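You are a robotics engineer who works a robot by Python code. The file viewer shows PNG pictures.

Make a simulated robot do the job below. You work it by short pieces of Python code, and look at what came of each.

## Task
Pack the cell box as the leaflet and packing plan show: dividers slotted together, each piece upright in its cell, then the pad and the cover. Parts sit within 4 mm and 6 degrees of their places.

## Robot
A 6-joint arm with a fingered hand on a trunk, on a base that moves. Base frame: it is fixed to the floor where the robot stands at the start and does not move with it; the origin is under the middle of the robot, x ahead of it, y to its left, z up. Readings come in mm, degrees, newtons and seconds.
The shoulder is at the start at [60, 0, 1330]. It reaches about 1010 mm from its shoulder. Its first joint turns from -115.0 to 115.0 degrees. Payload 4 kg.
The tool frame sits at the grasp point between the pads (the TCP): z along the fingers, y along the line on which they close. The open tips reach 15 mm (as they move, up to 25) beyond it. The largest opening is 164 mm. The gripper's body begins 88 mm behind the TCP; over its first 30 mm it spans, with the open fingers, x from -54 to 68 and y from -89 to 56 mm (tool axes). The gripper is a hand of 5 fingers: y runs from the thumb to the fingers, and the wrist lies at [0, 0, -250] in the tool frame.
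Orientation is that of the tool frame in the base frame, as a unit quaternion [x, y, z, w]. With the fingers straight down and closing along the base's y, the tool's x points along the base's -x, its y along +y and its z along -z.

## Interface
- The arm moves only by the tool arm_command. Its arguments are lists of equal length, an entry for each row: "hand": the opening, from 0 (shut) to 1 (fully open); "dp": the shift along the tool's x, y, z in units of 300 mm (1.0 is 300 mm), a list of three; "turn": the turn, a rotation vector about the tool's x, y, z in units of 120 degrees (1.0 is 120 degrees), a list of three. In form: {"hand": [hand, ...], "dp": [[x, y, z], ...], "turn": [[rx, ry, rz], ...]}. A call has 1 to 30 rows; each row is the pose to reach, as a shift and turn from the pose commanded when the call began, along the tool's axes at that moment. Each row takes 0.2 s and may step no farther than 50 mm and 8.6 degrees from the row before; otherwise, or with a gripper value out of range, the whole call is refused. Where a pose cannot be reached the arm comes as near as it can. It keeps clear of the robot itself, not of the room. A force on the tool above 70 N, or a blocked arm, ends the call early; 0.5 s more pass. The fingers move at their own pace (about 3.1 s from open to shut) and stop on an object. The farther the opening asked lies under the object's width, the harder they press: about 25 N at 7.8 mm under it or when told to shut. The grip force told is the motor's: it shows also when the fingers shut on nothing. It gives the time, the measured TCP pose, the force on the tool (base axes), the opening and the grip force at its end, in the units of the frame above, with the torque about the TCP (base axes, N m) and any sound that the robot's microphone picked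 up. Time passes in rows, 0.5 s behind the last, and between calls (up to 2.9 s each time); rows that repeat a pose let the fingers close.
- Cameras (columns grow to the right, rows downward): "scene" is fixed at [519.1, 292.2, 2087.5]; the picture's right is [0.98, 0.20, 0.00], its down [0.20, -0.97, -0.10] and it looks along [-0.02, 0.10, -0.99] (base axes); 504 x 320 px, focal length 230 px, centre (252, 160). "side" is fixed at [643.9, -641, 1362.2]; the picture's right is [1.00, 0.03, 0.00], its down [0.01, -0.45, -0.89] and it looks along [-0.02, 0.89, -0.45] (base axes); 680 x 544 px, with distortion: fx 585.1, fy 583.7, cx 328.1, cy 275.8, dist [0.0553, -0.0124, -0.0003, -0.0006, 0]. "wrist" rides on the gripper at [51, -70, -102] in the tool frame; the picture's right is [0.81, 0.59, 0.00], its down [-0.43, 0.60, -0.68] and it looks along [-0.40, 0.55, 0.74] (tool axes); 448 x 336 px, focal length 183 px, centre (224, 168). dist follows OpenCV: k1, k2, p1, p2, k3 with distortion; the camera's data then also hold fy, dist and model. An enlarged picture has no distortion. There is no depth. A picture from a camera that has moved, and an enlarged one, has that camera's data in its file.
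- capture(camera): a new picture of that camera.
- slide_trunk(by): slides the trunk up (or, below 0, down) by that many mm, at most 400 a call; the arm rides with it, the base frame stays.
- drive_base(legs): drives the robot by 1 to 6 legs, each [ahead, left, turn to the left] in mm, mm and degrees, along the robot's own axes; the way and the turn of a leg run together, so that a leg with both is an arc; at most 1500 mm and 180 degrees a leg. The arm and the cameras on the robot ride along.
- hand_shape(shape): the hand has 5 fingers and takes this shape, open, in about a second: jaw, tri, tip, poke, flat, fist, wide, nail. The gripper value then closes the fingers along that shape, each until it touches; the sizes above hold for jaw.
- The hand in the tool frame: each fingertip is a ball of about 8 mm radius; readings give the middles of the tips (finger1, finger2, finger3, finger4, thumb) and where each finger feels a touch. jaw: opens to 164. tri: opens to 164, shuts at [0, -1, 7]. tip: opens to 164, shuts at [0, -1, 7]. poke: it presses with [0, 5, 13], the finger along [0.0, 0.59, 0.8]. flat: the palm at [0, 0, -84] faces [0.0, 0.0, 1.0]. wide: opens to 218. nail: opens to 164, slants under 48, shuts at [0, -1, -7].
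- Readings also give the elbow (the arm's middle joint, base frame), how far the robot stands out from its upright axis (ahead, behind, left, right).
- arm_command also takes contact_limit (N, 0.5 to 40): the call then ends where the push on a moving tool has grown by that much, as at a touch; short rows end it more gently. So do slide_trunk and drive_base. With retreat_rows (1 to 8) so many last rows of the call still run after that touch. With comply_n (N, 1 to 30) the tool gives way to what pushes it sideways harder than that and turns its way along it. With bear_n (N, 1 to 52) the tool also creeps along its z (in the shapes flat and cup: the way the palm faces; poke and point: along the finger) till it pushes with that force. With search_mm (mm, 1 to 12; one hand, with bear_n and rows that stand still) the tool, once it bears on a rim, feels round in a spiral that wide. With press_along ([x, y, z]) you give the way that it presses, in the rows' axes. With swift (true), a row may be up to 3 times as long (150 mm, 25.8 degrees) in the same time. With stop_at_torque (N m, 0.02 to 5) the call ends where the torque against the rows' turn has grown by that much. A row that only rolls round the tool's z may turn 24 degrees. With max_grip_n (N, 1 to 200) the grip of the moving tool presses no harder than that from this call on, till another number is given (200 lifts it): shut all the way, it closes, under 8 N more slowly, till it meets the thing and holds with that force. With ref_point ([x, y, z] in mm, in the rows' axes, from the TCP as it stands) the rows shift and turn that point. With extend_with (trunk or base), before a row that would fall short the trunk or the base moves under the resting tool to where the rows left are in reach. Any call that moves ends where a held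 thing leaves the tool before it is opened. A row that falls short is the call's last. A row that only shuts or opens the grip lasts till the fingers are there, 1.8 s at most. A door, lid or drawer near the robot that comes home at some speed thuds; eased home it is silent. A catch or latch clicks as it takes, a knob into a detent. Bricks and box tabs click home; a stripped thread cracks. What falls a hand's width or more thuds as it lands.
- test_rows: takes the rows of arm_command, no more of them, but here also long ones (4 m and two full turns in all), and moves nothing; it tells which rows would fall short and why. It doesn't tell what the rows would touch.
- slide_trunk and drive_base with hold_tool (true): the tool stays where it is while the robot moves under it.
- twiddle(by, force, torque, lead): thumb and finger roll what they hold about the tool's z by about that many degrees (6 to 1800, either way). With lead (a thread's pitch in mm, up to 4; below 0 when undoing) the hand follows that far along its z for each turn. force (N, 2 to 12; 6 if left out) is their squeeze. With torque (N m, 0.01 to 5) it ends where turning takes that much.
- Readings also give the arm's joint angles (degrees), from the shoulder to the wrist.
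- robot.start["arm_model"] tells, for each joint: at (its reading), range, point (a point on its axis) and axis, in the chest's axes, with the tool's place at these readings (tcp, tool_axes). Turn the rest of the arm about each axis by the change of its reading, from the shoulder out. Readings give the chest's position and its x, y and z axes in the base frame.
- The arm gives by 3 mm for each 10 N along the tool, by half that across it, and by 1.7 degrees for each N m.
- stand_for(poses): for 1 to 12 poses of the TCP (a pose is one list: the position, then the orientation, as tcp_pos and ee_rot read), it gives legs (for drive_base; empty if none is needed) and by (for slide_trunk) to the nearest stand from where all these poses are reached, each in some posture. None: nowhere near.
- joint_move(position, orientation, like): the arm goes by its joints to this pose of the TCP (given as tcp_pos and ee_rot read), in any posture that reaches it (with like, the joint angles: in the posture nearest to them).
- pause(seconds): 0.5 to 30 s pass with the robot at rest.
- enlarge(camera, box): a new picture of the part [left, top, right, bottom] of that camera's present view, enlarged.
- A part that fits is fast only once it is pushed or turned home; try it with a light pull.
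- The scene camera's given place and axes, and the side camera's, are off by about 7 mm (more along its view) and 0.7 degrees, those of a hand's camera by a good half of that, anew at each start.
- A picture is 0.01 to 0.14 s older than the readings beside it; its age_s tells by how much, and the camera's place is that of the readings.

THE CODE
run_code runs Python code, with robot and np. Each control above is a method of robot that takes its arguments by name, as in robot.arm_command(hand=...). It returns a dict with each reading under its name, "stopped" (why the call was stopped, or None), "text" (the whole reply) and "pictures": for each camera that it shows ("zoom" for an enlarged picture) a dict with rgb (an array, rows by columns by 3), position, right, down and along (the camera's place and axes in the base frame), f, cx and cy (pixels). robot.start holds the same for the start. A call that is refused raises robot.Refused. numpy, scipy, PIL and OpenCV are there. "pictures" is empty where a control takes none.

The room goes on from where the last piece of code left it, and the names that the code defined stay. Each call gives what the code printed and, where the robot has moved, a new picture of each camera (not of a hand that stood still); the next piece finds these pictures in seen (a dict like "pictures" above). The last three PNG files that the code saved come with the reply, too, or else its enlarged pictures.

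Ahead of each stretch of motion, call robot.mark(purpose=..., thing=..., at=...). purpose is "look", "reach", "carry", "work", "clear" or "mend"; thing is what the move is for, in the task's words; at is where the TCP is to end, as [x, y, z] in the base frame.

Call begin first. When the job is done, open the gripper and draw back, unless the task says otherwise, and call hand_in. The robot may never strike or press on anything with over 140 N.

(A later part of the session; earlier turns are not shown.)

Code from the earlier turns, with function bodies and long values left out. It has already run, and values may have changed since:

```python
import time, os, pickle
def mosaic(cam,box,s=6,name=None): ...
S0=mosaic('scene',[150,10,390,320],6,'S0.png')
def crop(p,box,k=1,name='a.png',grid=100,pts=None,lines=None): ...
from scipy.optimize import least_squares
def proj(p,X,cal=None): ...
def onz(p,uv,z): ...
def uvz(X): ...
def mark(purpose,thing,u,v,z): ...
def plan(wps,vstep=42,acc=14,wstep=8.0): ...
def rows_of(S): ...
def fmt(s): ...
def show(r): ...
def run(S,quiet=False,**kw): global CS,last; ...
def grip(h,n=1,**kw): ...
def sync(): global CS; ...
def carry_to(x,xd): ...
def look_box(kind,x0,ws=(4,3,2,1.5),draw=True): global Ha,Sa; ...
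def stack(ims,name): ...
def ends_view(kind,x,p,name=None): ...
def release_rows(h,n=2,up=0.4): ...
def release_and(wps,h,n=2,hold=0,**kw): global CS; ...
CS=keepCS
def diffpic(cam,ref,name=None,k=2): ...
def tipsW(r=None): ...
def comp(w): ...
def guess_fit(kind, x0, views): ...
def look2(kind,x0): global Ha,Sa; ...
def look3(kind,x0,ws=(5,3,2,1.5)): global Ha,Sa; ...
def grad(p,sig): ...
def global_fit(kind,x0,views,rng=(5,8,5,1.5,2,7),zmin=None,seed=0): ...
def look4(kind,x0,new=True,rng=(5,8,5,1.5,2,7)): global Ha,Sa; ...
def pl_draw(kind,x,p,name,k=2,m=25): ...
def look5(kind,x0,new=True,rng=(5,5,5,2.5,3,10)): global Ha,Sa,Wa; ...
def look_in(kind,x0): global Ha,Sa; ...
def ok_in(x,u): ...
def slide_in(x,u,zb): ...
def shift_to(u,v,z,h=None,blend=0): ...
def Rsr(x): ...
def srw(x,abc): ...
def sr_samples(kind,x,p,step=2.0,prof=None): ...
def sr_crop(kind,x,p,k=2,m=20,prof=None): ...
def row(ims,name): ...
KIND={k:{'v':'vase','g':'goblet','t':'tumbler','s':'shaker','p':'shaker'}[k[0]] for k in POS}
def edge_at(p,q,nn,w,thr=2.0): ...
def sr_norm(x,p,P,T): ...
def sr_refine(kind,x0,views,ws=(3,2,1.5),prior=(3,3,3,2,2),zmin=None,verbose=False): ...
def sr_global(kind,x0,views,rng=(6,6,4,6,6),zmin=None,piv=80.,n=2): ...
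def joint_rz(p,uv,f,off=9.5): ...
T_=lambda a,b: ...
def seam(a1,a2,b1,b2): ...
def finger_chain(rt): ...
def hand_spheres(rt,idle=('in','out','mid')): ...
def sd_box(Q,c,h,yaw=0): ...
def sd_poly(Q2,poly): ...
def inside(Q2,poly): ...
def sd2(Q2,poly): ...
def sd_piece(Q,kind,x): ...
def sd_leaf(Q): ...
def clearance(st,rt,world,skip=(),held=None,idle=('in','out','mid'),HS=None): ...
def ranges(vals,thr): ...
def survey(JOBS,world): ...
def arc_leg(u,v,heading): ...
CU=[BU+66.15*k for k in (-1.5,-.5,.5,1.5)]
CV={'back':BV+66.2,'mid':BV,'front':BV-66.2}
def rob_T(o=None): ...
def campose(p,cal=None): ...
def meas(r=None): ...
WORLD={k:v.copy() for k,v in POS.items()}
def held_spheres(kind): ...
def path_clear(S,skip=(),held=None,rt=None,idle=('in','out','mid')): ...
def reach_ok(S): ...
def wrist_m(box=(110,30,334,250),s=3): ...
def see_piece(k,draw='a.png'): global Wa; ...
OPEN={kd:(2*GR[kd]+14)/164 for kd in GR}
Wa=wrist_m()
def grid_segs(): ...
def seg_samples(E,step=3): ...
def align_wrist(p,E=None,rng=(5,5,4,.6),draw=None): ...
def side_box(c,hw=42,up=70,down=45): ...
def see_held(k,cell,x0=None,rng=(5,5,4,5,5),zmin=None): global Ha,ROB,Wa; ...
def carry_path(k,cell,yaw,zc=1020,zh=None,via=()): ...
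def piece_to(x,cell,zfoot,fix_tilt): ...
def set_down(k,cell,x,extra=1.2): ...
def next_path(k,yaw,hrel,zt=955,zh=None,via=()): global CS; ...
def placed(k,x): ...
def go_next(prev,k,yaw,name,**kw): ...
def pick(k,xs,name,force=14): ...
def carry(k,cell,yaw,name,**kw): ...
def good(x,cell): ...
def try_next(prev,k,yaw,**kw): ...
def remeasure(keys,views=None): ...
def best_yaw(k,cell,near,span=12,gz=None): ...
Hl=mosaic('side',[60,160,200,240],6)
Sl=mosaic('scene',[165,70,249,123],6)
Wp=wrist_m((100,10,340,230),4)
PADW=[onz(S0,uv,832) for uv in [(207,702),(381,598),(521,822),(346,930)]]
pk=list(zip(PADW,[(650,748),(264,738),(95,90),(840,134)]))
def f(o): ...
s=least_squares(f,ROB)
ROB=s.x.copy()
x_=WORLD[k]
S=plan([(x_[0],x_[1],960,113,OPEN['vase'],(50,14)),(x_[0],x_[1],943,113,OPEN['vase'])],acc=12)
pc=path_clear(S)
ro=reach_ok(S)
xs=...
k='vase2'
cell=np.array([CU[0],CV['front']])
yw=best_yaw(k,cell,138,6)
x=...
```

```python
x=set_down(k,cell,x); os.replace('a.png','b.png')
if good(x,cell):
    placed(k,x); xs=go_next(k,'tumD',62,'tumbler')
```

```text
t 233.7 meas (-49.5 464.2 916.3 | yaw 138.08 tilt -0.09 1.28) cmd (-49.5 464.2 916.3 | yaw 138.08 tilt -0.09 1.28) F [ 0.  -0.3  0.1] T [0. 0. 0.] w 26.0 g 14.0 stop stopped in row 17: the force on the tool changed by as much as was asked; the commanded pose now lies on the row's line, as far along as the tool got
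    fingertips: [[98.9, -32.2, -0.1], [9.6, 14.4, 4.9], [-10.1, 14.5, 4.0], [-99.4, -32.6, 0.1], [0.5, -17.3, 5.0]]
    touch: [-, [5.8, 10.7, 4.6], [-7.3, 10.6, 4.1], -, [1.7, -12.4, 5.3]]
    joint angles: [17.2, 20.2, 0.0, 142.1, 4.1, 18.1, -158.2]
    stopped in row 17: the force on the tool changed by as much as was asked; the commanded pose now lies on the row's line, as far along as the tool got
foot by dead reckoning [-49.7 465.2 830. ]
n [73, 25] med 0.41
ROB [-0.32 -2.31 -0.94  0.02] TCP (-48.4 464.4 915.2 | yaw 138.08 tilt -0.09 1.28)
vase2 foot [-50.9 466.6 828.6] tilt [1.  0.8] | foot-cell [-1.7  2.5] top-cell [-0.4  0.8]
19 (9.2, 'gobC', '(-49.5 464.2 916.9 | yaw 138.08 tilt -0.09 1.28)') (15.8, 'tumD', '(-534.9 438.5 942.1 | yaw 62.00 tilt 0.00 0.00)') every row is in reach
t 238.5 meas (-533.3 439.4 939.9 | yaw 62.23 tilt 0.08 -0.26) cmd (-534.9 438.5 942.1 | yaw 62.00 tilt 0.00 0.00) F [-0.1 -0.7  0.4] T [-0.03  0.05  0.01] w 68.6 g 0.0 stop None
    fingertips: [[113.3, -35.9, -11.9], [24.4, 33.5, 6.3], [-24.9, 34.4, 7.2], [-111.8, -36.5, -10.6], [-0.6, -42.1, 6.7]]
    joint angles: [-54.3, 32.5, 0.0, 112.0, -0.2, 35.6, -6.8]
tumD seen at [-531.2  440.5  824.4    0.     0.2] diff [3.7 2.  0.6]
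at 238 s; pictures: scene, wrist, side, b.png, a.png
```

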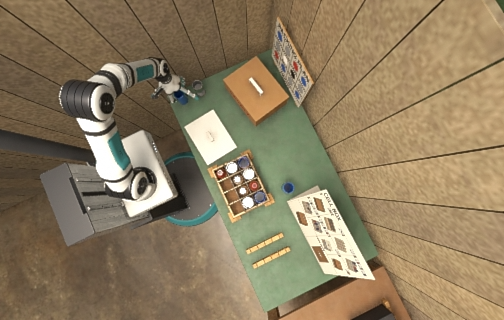

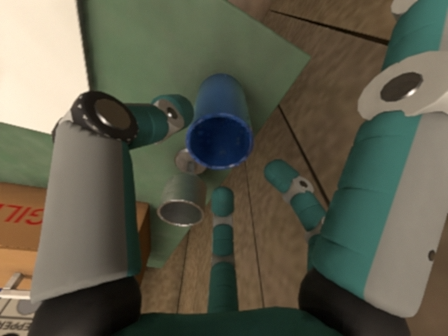

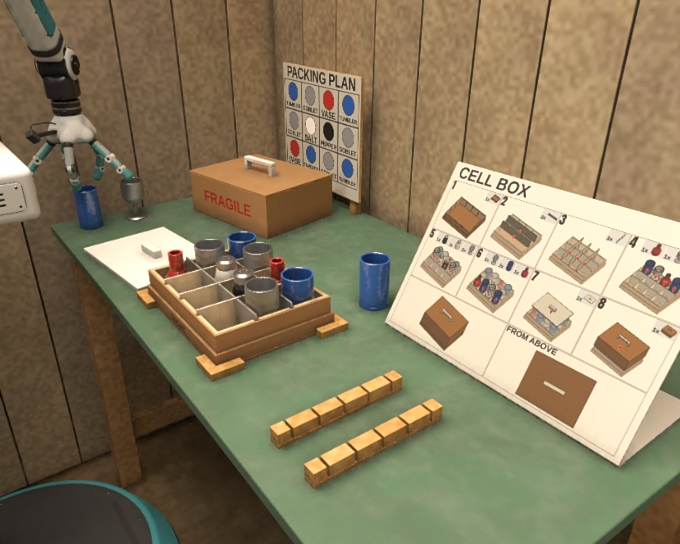

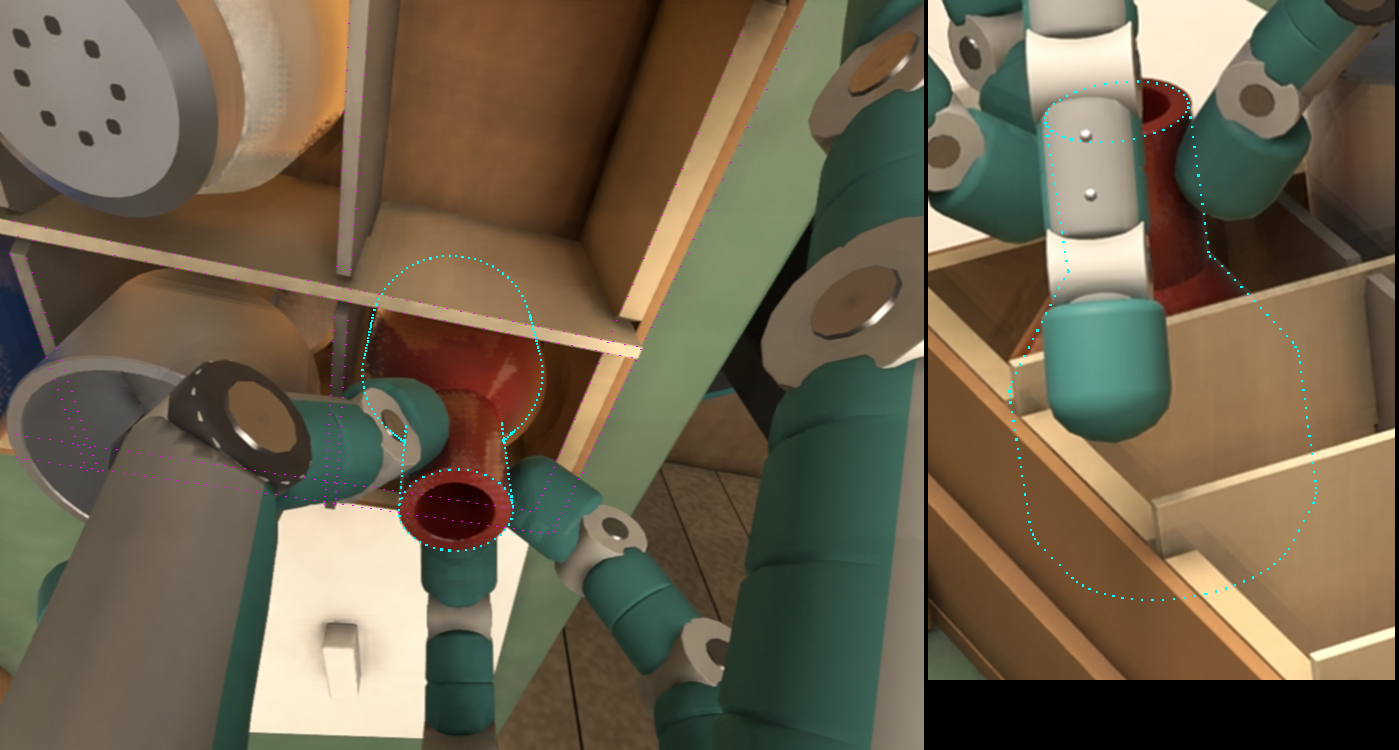

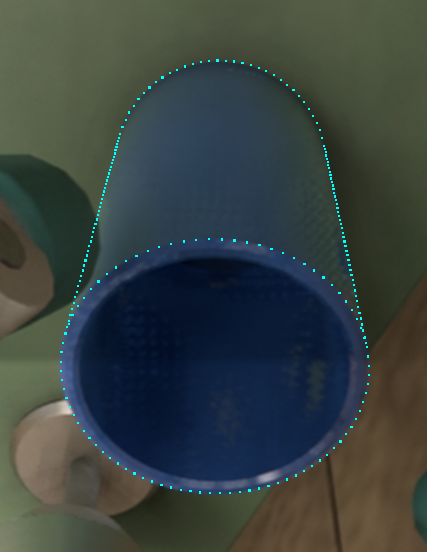

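```python
vs=remeasure(['vase2'])
k='tumD'; cell=np.array([CU[1],CV['front']]); yw=best_yaw(k,cell,3,8)
if pick(k,xs,'tumbler'): x=carry(k,cell,yw,'tumbler',zc=1027,via=[(-160,490,1027,22,CS[4],110)])
```

```text
vase2 front 0 off [-1.7  0.6] z 829.1
yaw 0.0 (np.float64(11.076071623046918), 'gobC')
t 240.8 meas (-530.7 440.7 913.9 | yaw 62.23 tilt 0.04 -0.16) cmd (-532.7 439.6 915.4 | yaw 62.00 tilt 0.00 0.00) F [-0.7 -0.5 -0.4] T [-0.   -0.02 -0.05] w 51.4 g 13.9 stop None
    mean force: [-0.02, 0.15, 0.19]
    fingertips: [[107.9, -35.0, -7.0], [20.7, 28.5, 6.5], [-20.3, 26.9, 5.7], [-112.4, -36.3, -10.3], [0.0, -33.1, 6.3]]
    touch: [-, [16.2, 23.1, 7.0], [-15.5, 22.3, 5.2], -, [-0.6, -25.4, 6.1]]
    joint angles: [-54.0, 35.6, 0.0, 111.8, -0.2, 32.6, -7.2]
21 (8.4, 'box', '(14.9 463.0 991.9 | yaw 0.00 tilt 0.00 0.00)') every row is in reach
t 246.1 meas (18.0 462.7 989.9 | yaw 0.43 tilt 0.26 -0.07) cmd (14.9 463.0 991.9 | yaw 0.00 tilt 0.00 0.00) F [ 1.   0.5 -1.5] T [ 0.01 -0.02  0.  ] w 51.4 g 13.8 stop None
    fingertips: [[94.8, -31.4, 3.0], [19.3, 26.9, 6.2], [-19.0, 27.0, 5.7], [-89.1, -29.5, 4.8], [-0.5, -30.8, 4.9]]
    touch: [-, [15.3, 23.2, 6.7], [-15.9, 22.2, 5.7], -, [-1.3, -25.8, 6.8]]
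    joint angles: [26.8, 8.7, 0.0, 139.7, 0.0, 31.3, -26.2]
n [227, 179] med 0.42
ROB [-2.28 -1.27 -1.18 -0.12] TCP (15.9 463.9 989.7 | yaw 0.28 tilt 0.26 -0.07)
tumD foot [ 15.9 464.2 900.4] tilt [0.1 0.4] | foot-cell [-1.   0.1] top-cell [-0.3 -0.1]
at 246 s; pictures: scene, wrist, side, a.png
```

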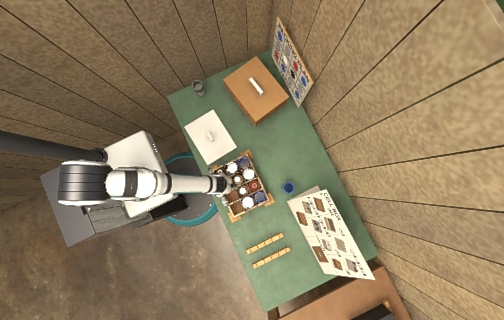

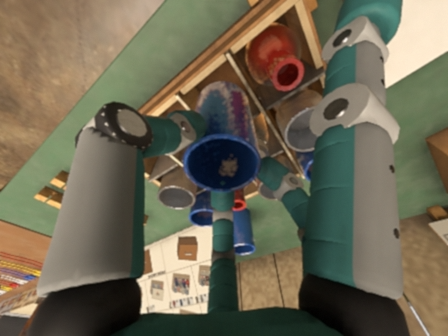

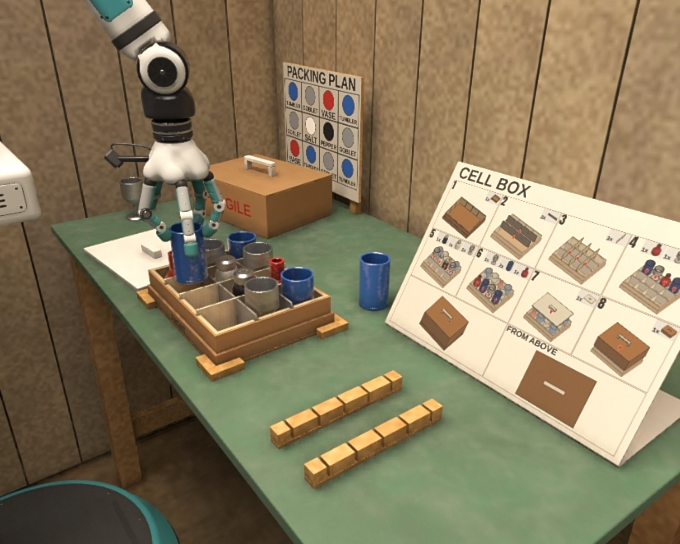

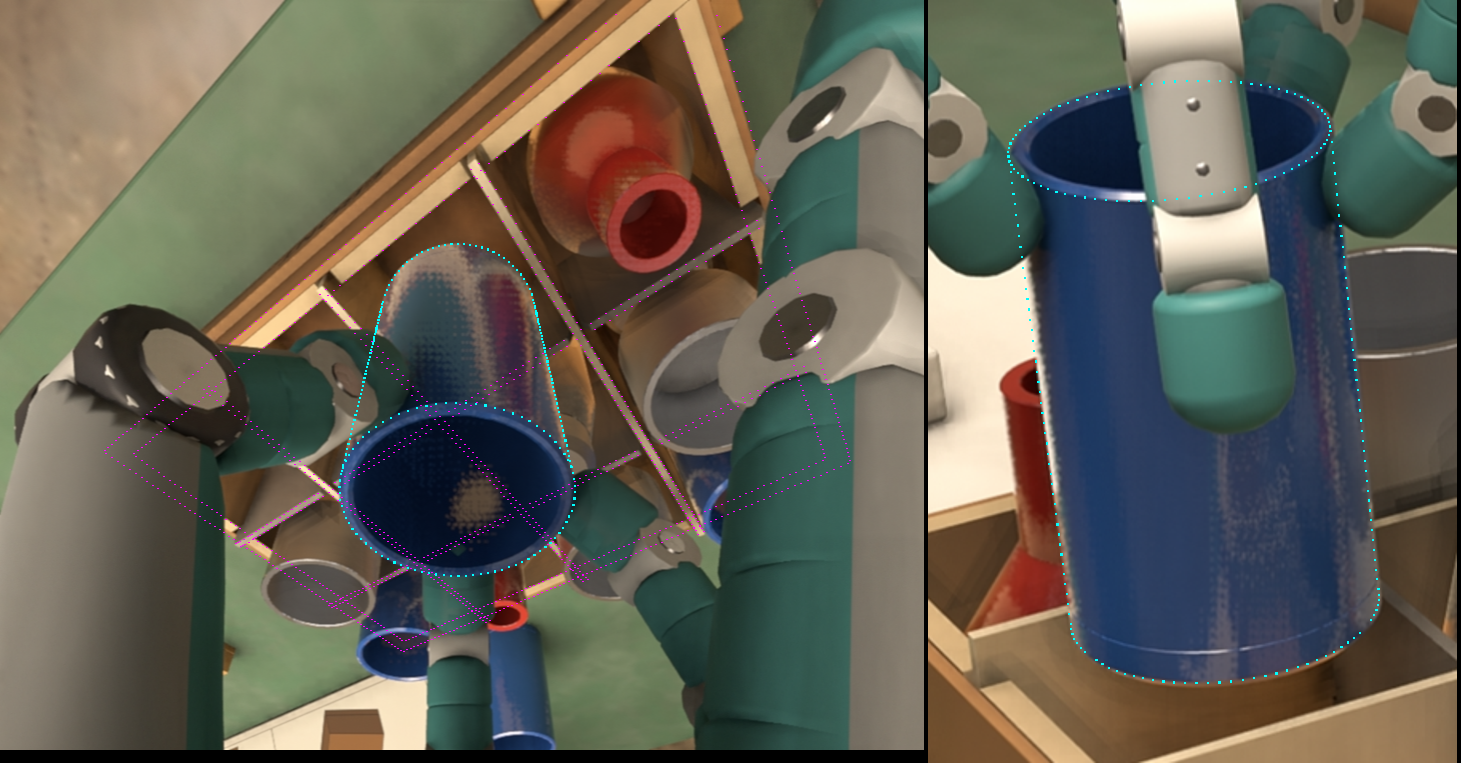

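```python
x=set_down(k,cell,x); os.replace('a.png','b.png')
if good(x,cell):
    placed(k,x); xs=go_next(k,'gobD',14,'goblet')
```

```text
t 250.2 meas (17.2 465.6 918.0 | yaw 0.10 tilt 0.11 -0.11) cmd (17.2 465.6 918.0 | yaw 0.10 tilt 0.11 -0.11) F [ 0.7 -0.3 -0.7] T [ 0.03 -0.05 -0.01] w 52.2 g 13.5 stop stopped in row 16: the force on the tool changed by as much as was asked; the commanded pose now lies on the row's line, as far along as the tool got
    fingertips: [[94.8, -31.4, 3.0], [18.7, 26.3, 6.3], [-19.0, 27.0, 5.7], [-89.1, -29.5, 4.8], [-0.5, -30.8, 4.9]]
    touch: [-, [14.6, 22.8, 5.3], [-16.0, 22.5, 5.8], -, [-0.5, -24.9, 5.7]]
    joint angles: [26.9, 21.2, 0.0, 139.0, 0.0, 19.6, -26.3]
    stopped in row 16: the force on the tool changed by as much as was asked; the commanded pose now lies on the row's line, as far along as the tool got
foot by dead reckoning [ 17.3 465.7 828.7]
n [118, 83] med 0.3
ROB [-2.46 -1.72 -0.77  0.03] TCP (17.2 465.0 918.4 | yaw 0.25 tilt 0.11 -0.11)
tumD foot [ 18.  466.4 829.2] tilt [ 0.7 -0. ] | foot-cell [1.1 2.3] top-cell [1.1 1.2]
21 (9.8, 'gobC', '(17.2 465.6 918.4 | yaw 0.10 tilt 0.11 -0.11)') (15.8, 'gobD', '(-536.3 549.9 942.3 | yaw 14.00 tilt 0.00 0.00)') every row is in reach
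t 256.2 meas (-537.3 548.9 942.7 | yaw 13.85 tilt -0.08 -0.06) cmd (-536.3 549.9 942.3 | yaw 14.00 tilt 0.00 0.00) F [-0.2  0.2 -0.3] T [ 0.    0.02 -0.01] w 67.7 g 0.1 stop None
    fingertips: [[109.4, -34.9, -7.1], [25.0, 33.7, 5.7], [-25.0, 33.7, 6.9], [-112.4, -36.9, -10.9], [-0.4, -42.3, 6.9]]
    joint angles: [-45.0, 40.3, 0.0, 97.1, 0.2, 42.6, 32.0]
gobD seen at [-534.4  550.6  824.4    0.     0. ] diff [1.9 0.7 0.6]
at 256 s; pictures: scene, wrist, side, b.png, a.png
```

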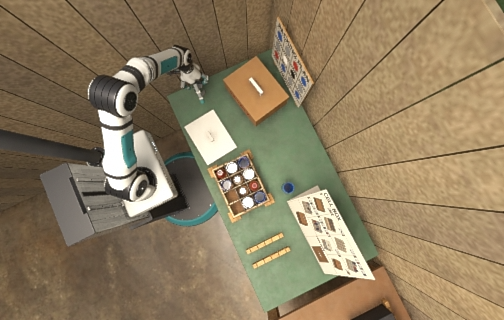

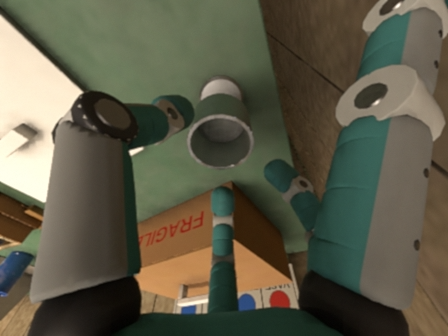

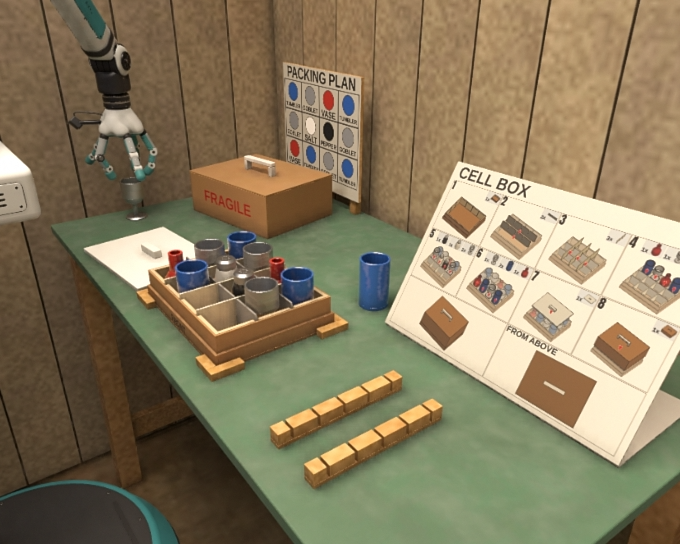

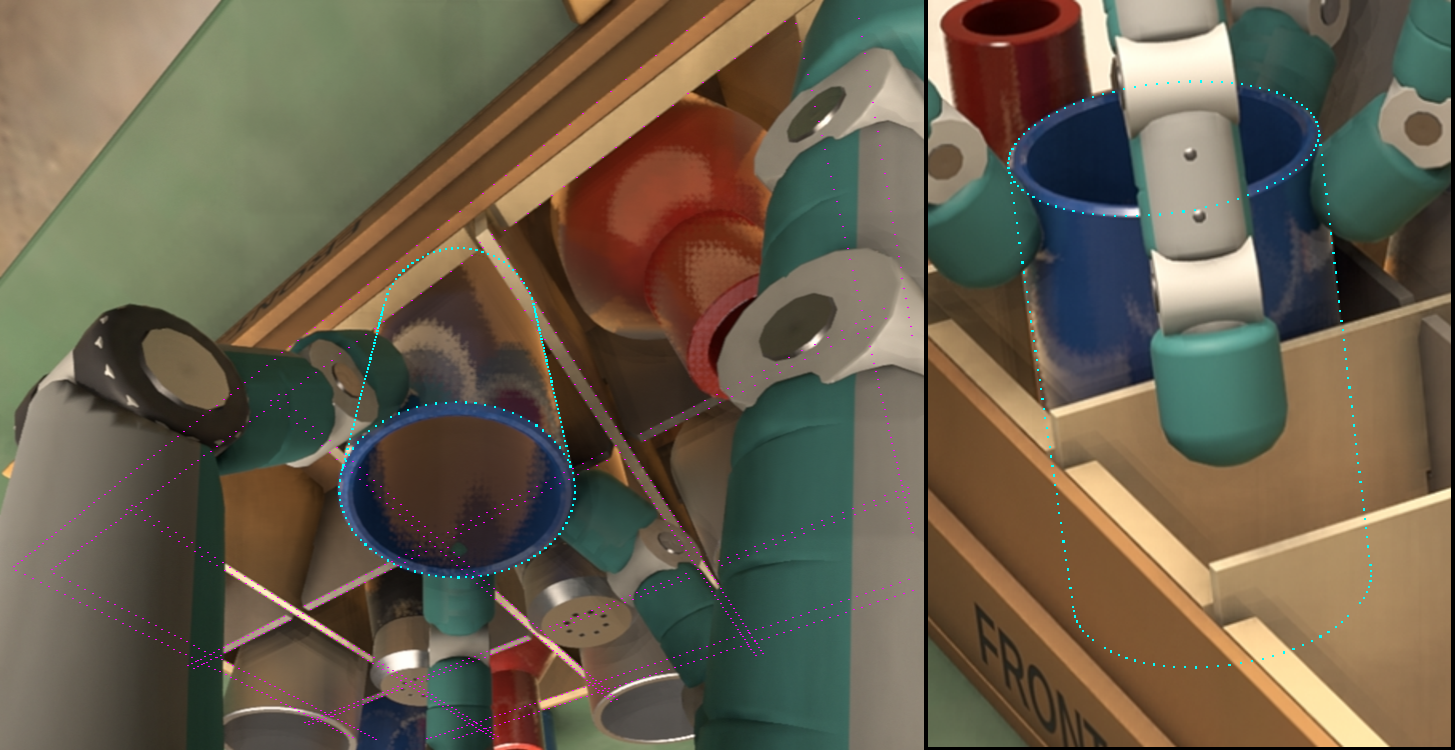

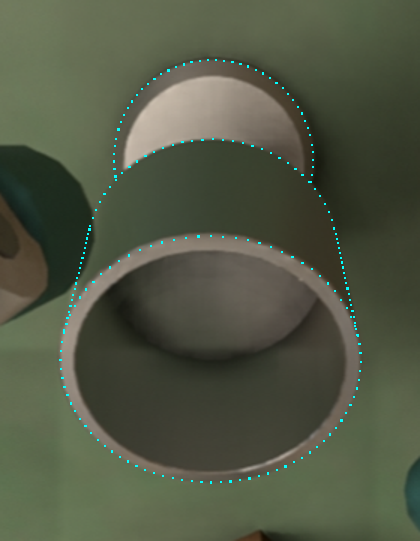

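```python
vs=remeasure(['tumD'])
k='gobD'; cell=np.array([CU[2],CV['front']]); yw=best_yaw(k,cell,12,6)
if pick(k,xs,'goblet'): x=carry(k,cell,yw,'goblet',zc=1028)
```

```text
tumD front 1 off [2.  1.1] z 829.0
yaw 8.0 (np.float64(7.697615659647184), 'tumD')
t 258.4 meas (-535.3 551.2 913.6 | yaw 13.85 tilt -0.10 -0.19) cmd (-533.3 551.6 912.8 | yaw 14.00 tilt 0.00 0.00) F [0.5 0.6 0.6] T [-0.02 -0.01  0.02] w 51.6 g 13.8 stop None
    mean force: [0.18, 0.13, 0.29]
    fingertips: [[110.1, -36.0, -8.3], [19.3, 27.4, 5.7], [-19.4, 27.1, 6.2], [-112.1, -35.6, -9.2], [-0.6, -33.3, 6.0]]
    touch: [-, [15.5, 21.2, 5.8], [-15.8, 21.3, 6.2], -, [-0.7, -26.6, 6.3]]
    joint angles: [-44.8, 43.5, 0.0, 96.7, 0.2, 39.9, 31.8]
23 (6.1, 'box', '(85.0 464.5 989.6 | yaw 8.00 tilt 0.00 0.00)') every row is in reach
t 264.1 meas (83.4 461.3 989.2 | yaw 8.04 tilt -0.16 -0.06) cmd (85.0 464.5 989.6 | yaw 8.00 tilt 0.00 0.00) F [ 0.2 -0.7 -1.7] T [-0.01  0.02  0.04] w 51.9 g 14.2 stop None
    fingertips: [[91.2, -29.7, 4.3], [18.8, 25.9, 5.6], [-19.5, 26.3, 6.0], [-87.2, -29.1, 4.7], [0.3, -31.8, 6.7]]
    touch: [-, [16.1, 21.1, 6.1], [-16.0, 22.3, 5.1], -, [-0.5, -27.3, 5.8]]
    joint angles: [36.4, 12.8, 0.0, 133.8, -0.2, 33.5, -43.3]
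n [229, 191] med 0.42
ROB [-0.94 -1.02 -0.03 -0.12] TCP (84.8 461.9 989.9 | yaw 7.89 tilt -0.16 -0.06)
gobD foot [ 85.8 461.2 901.5] tilt [-0.2  0.5] | foot-cell [ 2.7 -2.9] top-cell [ 3.5 -2.5]
at 264 s; pictures: scene, wrist, side, a.png
```

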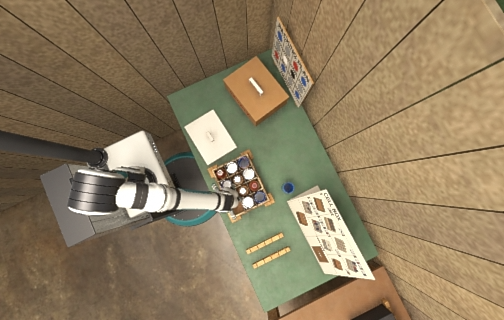

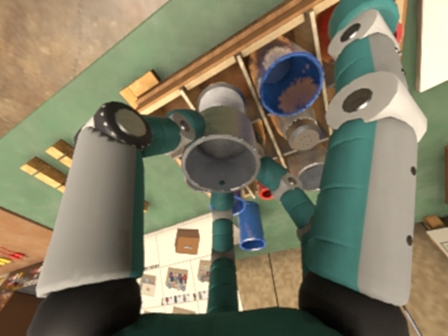

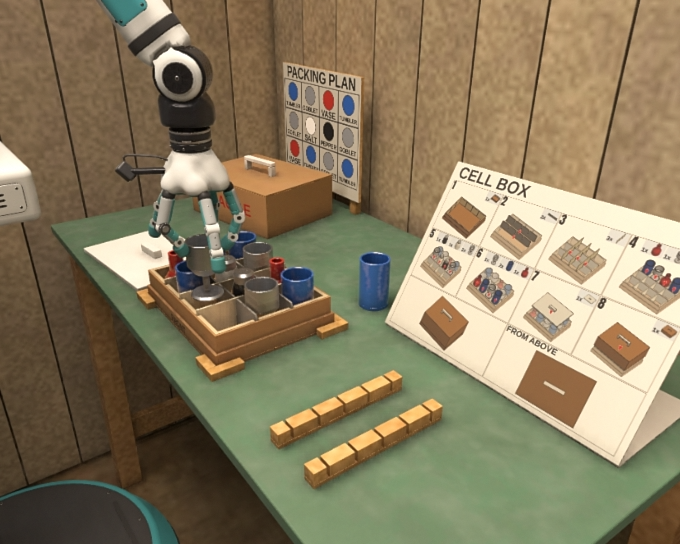

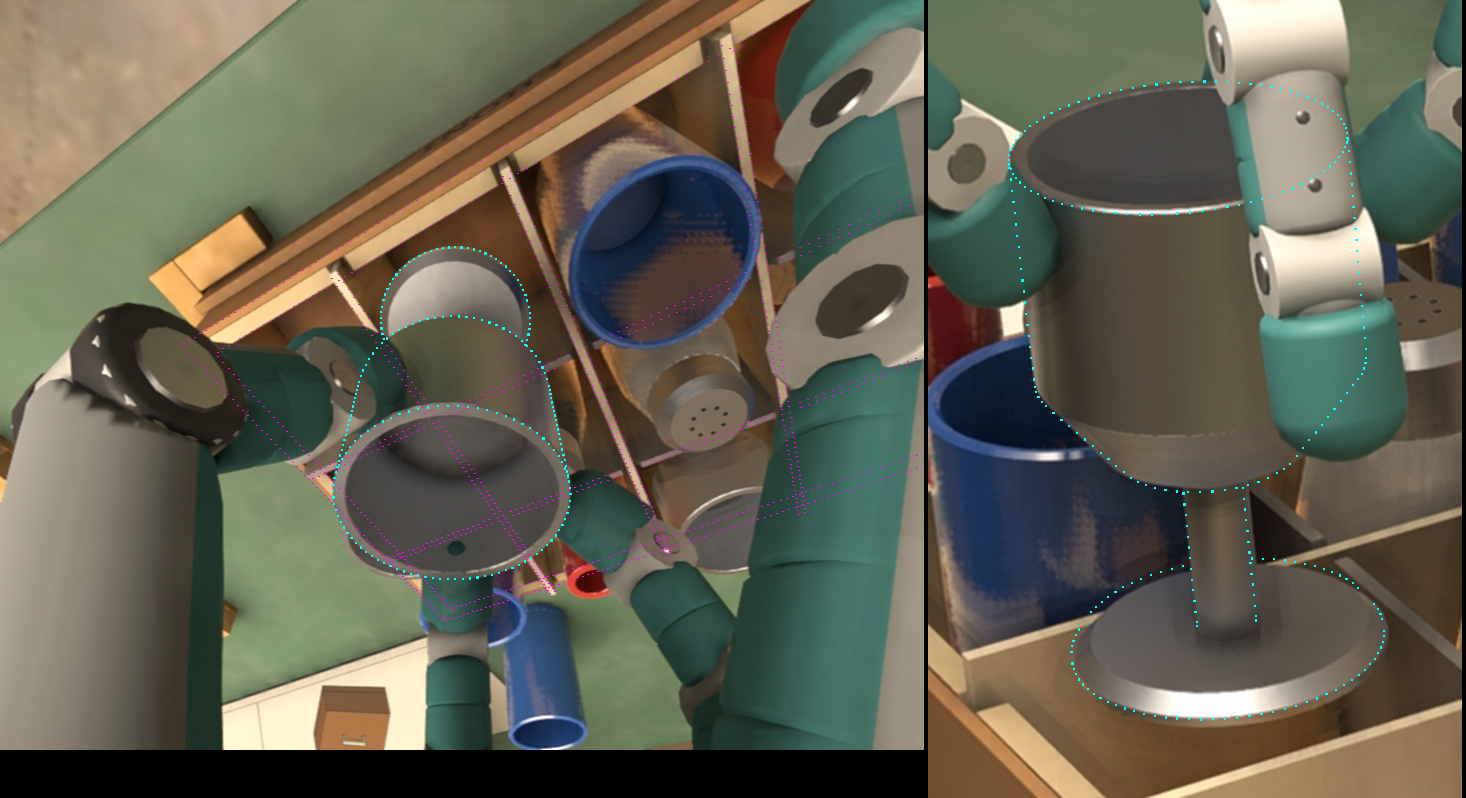

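```python
x=set_down(k,cell,x); os.replace('a.png','b.png')
if good(x,cell):
    placed(k,x); xs=go_next(k,'tumA',-55,'tumbler')
```

```text
t 268.1 meas (83.1 466.0 916.9 | yaw 7.74 tilt -0.19 -0.11) cmd (83.1 466.0 916.9 | yaw 7.74 tilt -0.19 -0.11) F [-0.7  0.   0.1] T [0.02 0.02 0.02] w 52.1 g 14.5 stop stopped in row 16: the force on the tool changed by as much as was asked; the commanded pose now lies on the row's line, as far along as the tool got
    fingertips: [[91.2, -29.7, 4.3], [18.8, 25.9, 5.6], [-19.5, 26.3, 6.0], [-87.2, -29.1, 4.7], [0.3, -31.8, 6.7]]
    touch: [-, [16.6, 21.5, 6.8], [-15.5, 22.5, 6.2], -, [-1.3, -26.4, 6.0]]
    joint angles: [35.6, 24.4, 0.0, 133.0, -0.3, 22.7, -42.4]
    stopped in row 16: the force on the tool changed by as much as was asked; the commanded pose now lies on the row's line, as far along as the tool got
foot by dead reckoning [ 84.2 465.3 828.5]
n [122, 85] med 0.33
ROB [-2.79 -1.08  0.46  0.05] TCP (81.4 466.1 917.4 | yaw 7.91 tilt -0.18 -0.11)
gobD foot [ 82.1 465.7 829.3] tilt [0.1 0.6] | foot-cell [-1.   1.6] top-cell [-0.   1.5]
15 (5.7, 'tumD', '(83.1 466.0 917.7 | yaw 7.74 tilt -0.19 -0.11)') (15.8, 'tumA', '(169.7 749.4 942.1 | yaw -55.00 tilt 0.00 0.00)') every row is in reach
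t 272.4 meas (168.4 749.9 945.0 | yaw -54.70 tilt 0.07 0.29) cmd (169.7 749.4 942.1 | yaw -55.00 tilt 0.00 0.00) F [-0.2 -0.9  0. ] T [-0.01  0.03  0.01] w 69.7 g 0.1 stop None
    fingertips: [[113.0, -36.4, -11.0], [25.5, 35.0, 6.1], [-24.7, 34.1, 6.6], [-111.8, -35.7, -10.0], [0.0, -41.4, 5.9]]
    joint angles: [28.0, 53.9, 0.0, 71.6, 0.4, 54.6, 27.4]
tumA seen at [171.3 748.7 824.2   0.    0. ] diff [ 1.6 -0.7  0.4]
at 272 s; pictures: scene, wrist, side, b.png, a.png
```

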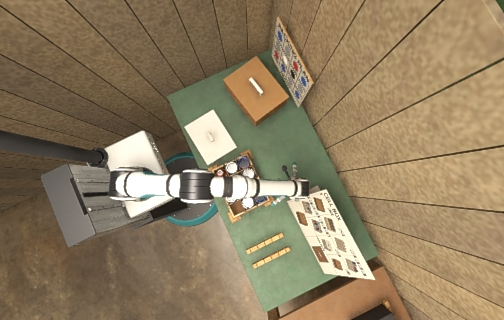

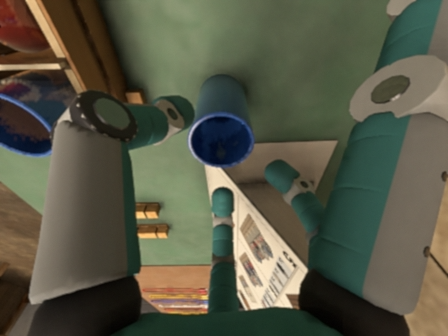

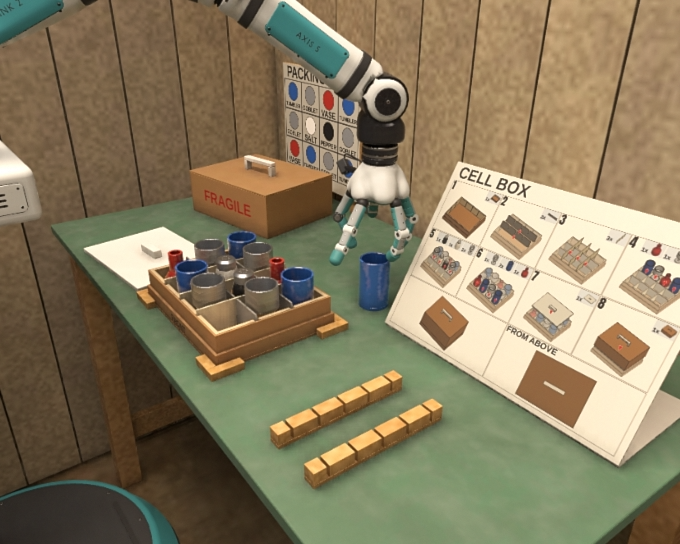

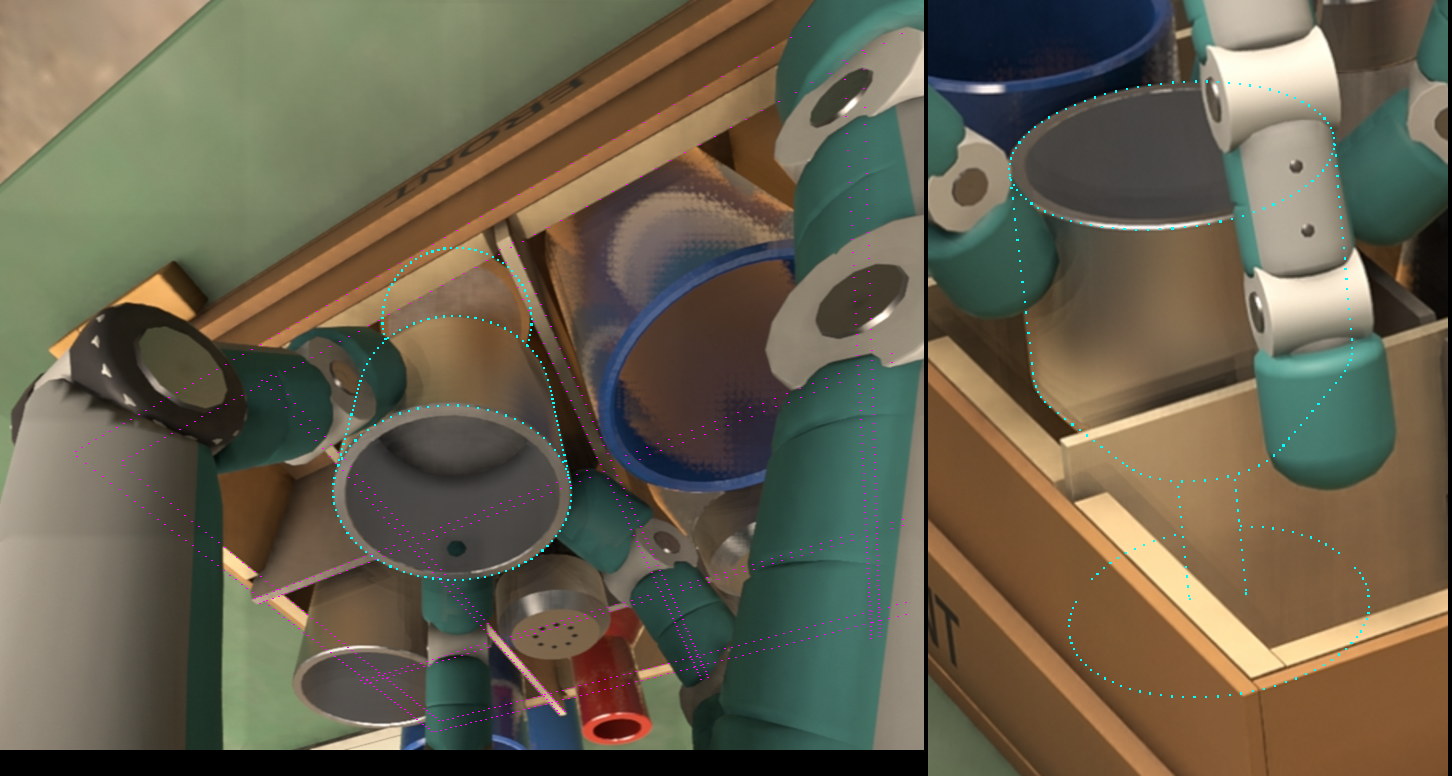

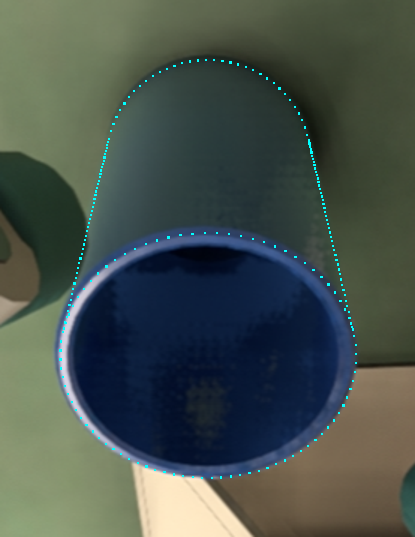

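```python
xs=sr_global('tumbler',xs,[Wa],rng=(5,5,5,.01,.01)); xs=sr_refine('tumbler',xs,[Wa],(2,1.5),prior=(3,3,3,.01,.01)); print(xs.round(1))
k='tumA'; cell=np.array([CU[3],CV['front']]); yw=best_yaw(k,cell,-135,5)
WORLD[k][2]=np.clip(xs[2],823,827)
if np.hypot(*(xs[:2]-WORLD[k][:2]))<4 and pick(k,xs,'tumbler'): x=carry(k,cell,yw,'tumbler',zc=1028)
```

```text
[171.2 749.3 824.6   0.4   0. ]
yaw -135.0 (np.float64(8.015672009697923), 'gobB')
t 275.7 meas (169.5 748.8 913.5 | yaw -54.79 tilt 0.09 0.22) cmd (172.5 748.8 911.0 | yaw -55.00 tilt 0.00 0.00) F [ 0.5  0.4 -0.9] T [0.01 0.01 0.01] w 52.3 g 13.8 stop None
    mean force: [-0.17, 0.25, -0.06]
    fingertips: [[99.7, -32.6, -0.2], [19.2, 26.3, 6.0], [-19.5, 25.7, 5.6], [-93.3, -29.6, 4.0], [0.2, -31.9, 5.7]]
    touch: [-, [17.1, 20.7, 6.2], [-15.6, 20.4, 5.8], -, [0.3, -27.0, 5.9]]
    joint angles: [28.2, 56.9, 0.0, 71.1, 0.4, 51.9, 27.2]
18 (4.4, 'box', '(152.2 464.2 987.9 | yaw -135.00 tilt 0.00 0.00)') every row is in reach
t 279.7 meas (149.8 462.8 991.6 | yaw -134.86 tilt 0.11 0.25) cmd (152.2 464.2 987.9 | yaw -135.00 tilt 0.00 0.00) F [ 0.8  0.1 -1.9] T [0.03 0.01 0.01] w 51.8 g 14.3 stop None
    fingertips: [[99.7, -32.6, -0.2], [19.2, 26.3, 6.0], [-19.5, 25.3, 6.3], [-89.3, -29.2, 5.8], [0.2, -31.9, 5.7]]
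    touch: [-, [16.4, 21.3, 6.1], [-16.1, 20.3, 5.4], -, [0.0, -27.1, 6.1]]
    joint angles: [44.1, 17.8, 0.0, 126.4, 0.5, 35.7, 91.3]
n [179, 175] med 0.4
ROB [ 0.01 -1.43 -1.12 -0.04] TCP (152.5 462.3 990.1 | yaw -134.96 tilt 0.11 0.25)
tumA foot [151.2 463.2 902.5] tilt [0.8 0.1] | foot-cell [ 2.  -0.9] top-cell [ 2.1 -2.2]
at 280 s; pictures: scene, wrist, side, a.png
```

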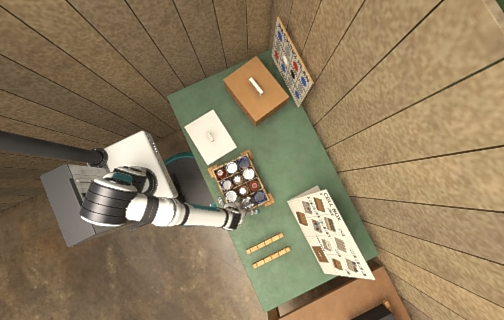

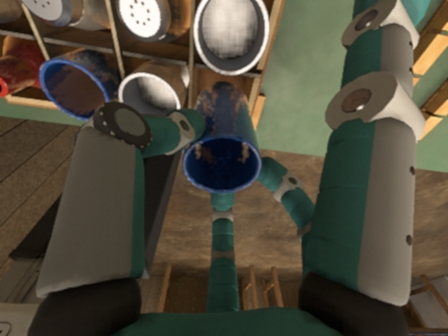

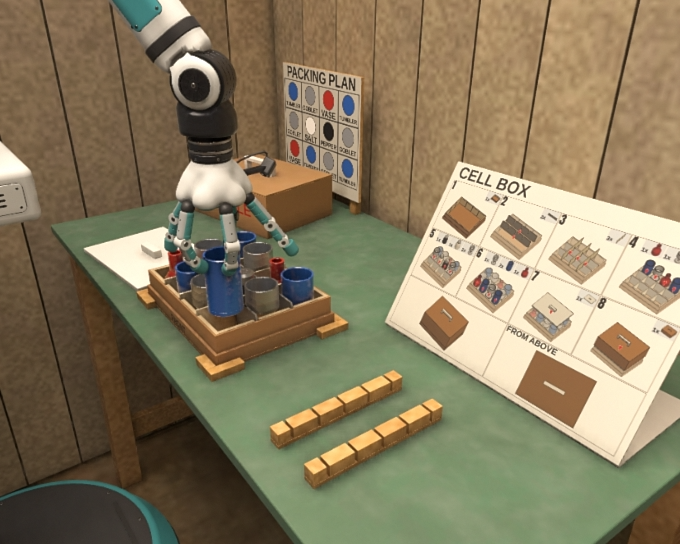

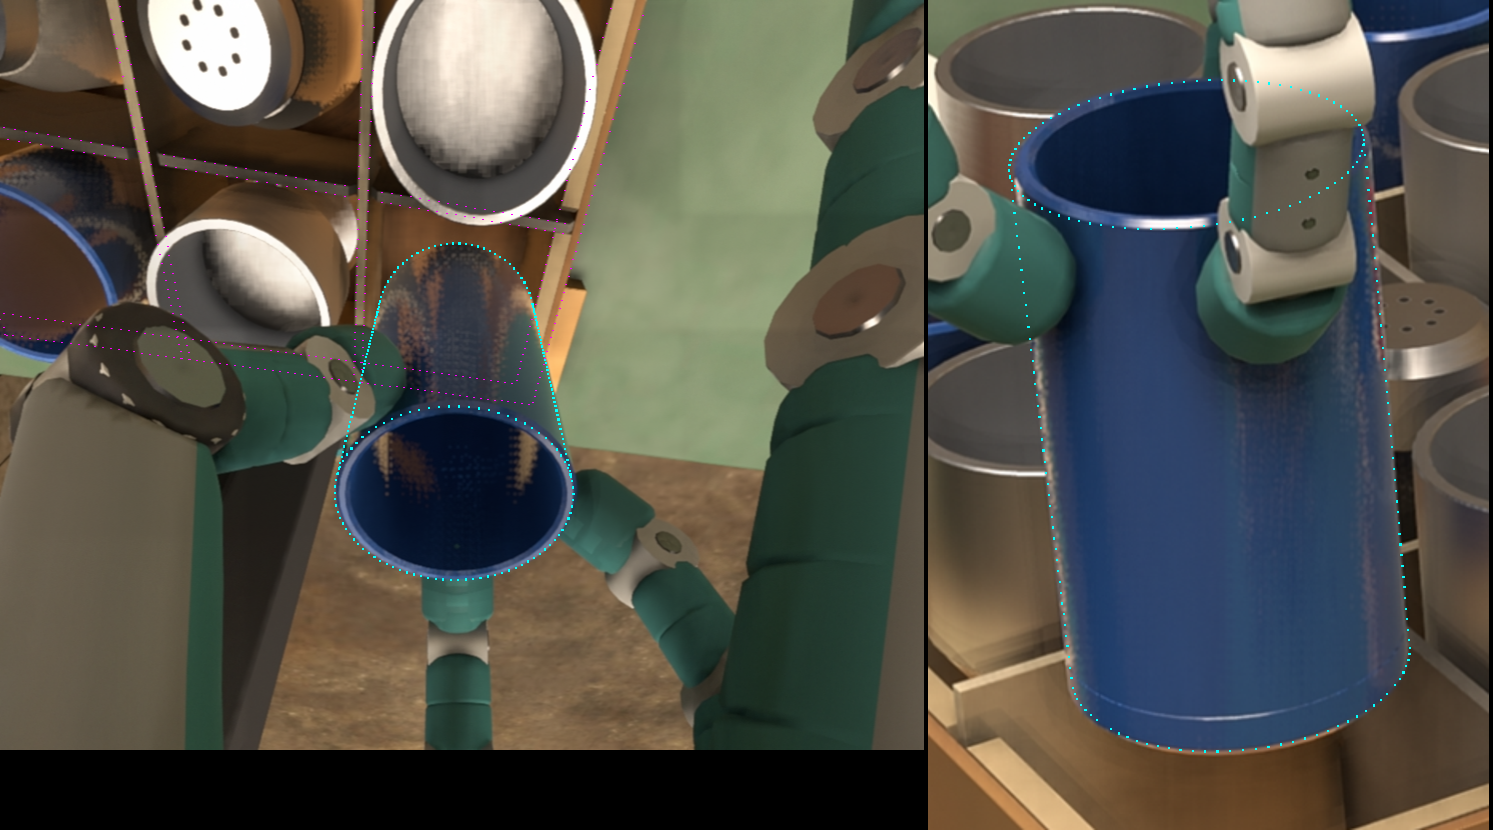

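```python
import inspect
mark('carry','tumbler',cell[0],cell[1],912)
x=set_down(k,cell,x)
print(x.round(1),good(x,cell), (uvz(srw(x,(0,0,70)))[:2]-cell).round(1))
```

```text
t 283.7 meas (149.2 463.7 915.8 | yaw -134.88 tilt 0.14 0.10) cmd (149.2 463.7 915.8 | yaw -134.88 tilt 0.14 0.10) F [ 0.2 -0.   0.9] T [-0.01 -0.04 -0.01] w 51.8 g 13.9 stop stopped in row 16: the force on the tool changed by as much as was asked; the commanded pose now lies on the row's line, as far along as the tool got
    fingertips: [[99.7, -32.6, -0.2], [20.4, 25.4, 6.3], [-18.6, 25.7, 6.0], [-89.3, -29.2, 5.8], [0.2, -31.9, 5.7]]
    touch: [-, [16.2, 20.9, 5.2], [-15.5, 21.6, 5.6], -, [-0.1, -27.1, 6.0]]
    joint angles: [43.5, 28.2, 0.0, 125.9, 0.7, 25.8, 91.7]
    stopped in row 16: the force on the tool changed by as much as was asked; the commanded pose now lies on the row's line, as far along as the tool got
foot by dead reckoning [148.1 464.6 828.3]
n [107, 84] med 0.28
ROB [ 0.23 -0.06  0.01 -0.08] TCP (149.4 465.0 917.0 | yaw -134.92 tilt 0.14 0.10)
tumA foot [146.9 466.2 829. ] tilt [0.1 1. ] | foot-cell [-2.3  2.1] top-cell [-0.6  1.9]
[146.9 466.2 829.    0.1   1. ] True [-1.1  1.9]
at 284 s; pictures: scene, wrist, side, a.png
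```

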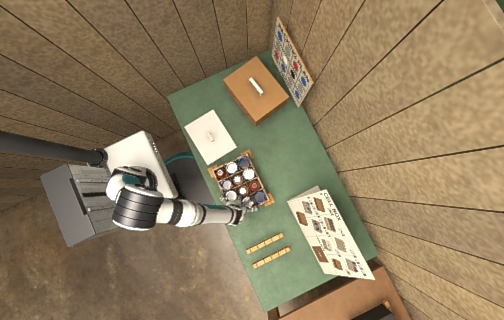

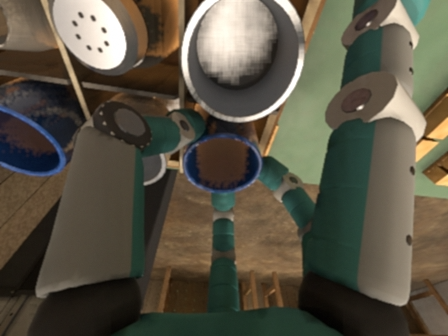

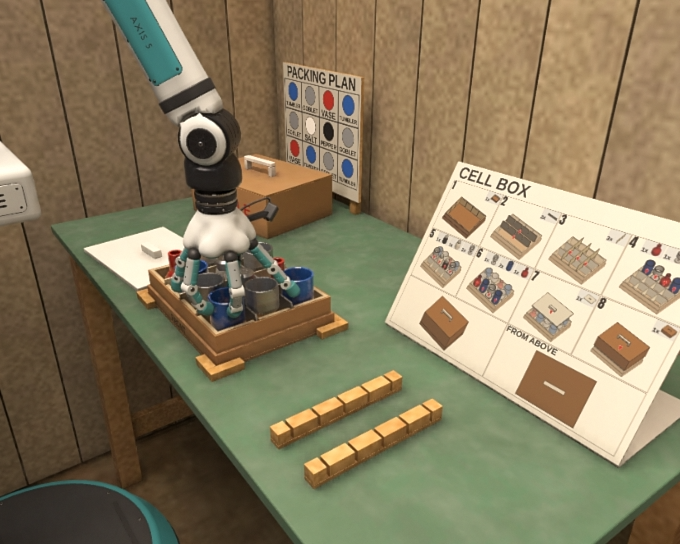

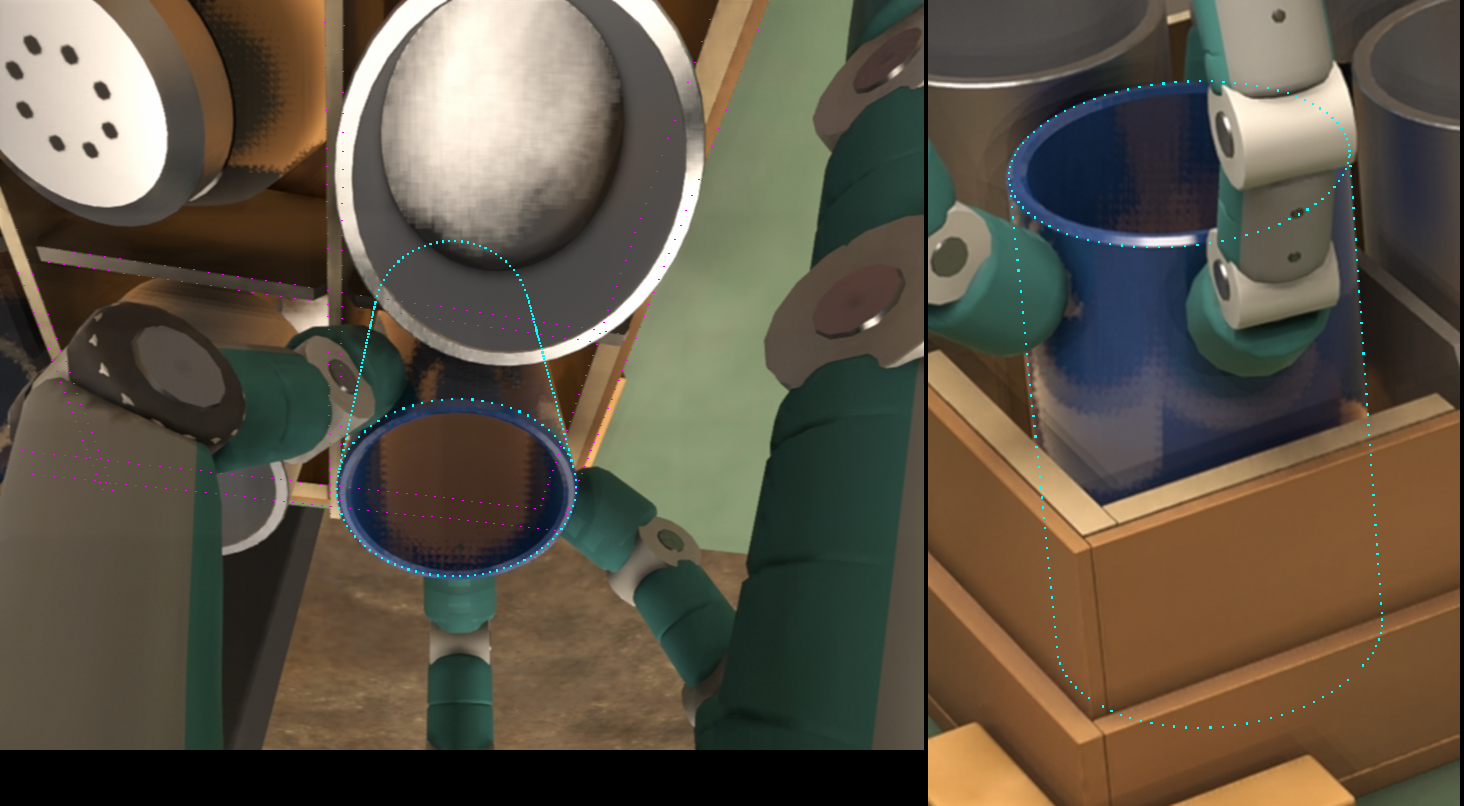

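```python
Sp=mosaic('scene',[175,45,300,175],8)
Dp=mosaic('side',[75,140,345,300],5)
crop(Sp,(0,0,Sp['rgb'].shape[1],Sp['rgb'].shape[0]),1,'a.png')
crop(Dp,(0,0,Dp['rgb'].shape[1],Dp['rgb'].shape[0]),1,'b.png')
Dl=mosaic('side',[480,240,680,440],6)
crop(Dl,(0,0,Dl['rgb'].shape[1],Dl['rgb'].shape[0]),1,'c.png',grid=0)
```

```text
at 284 s; pictures: a.png, b.png, c.png
```

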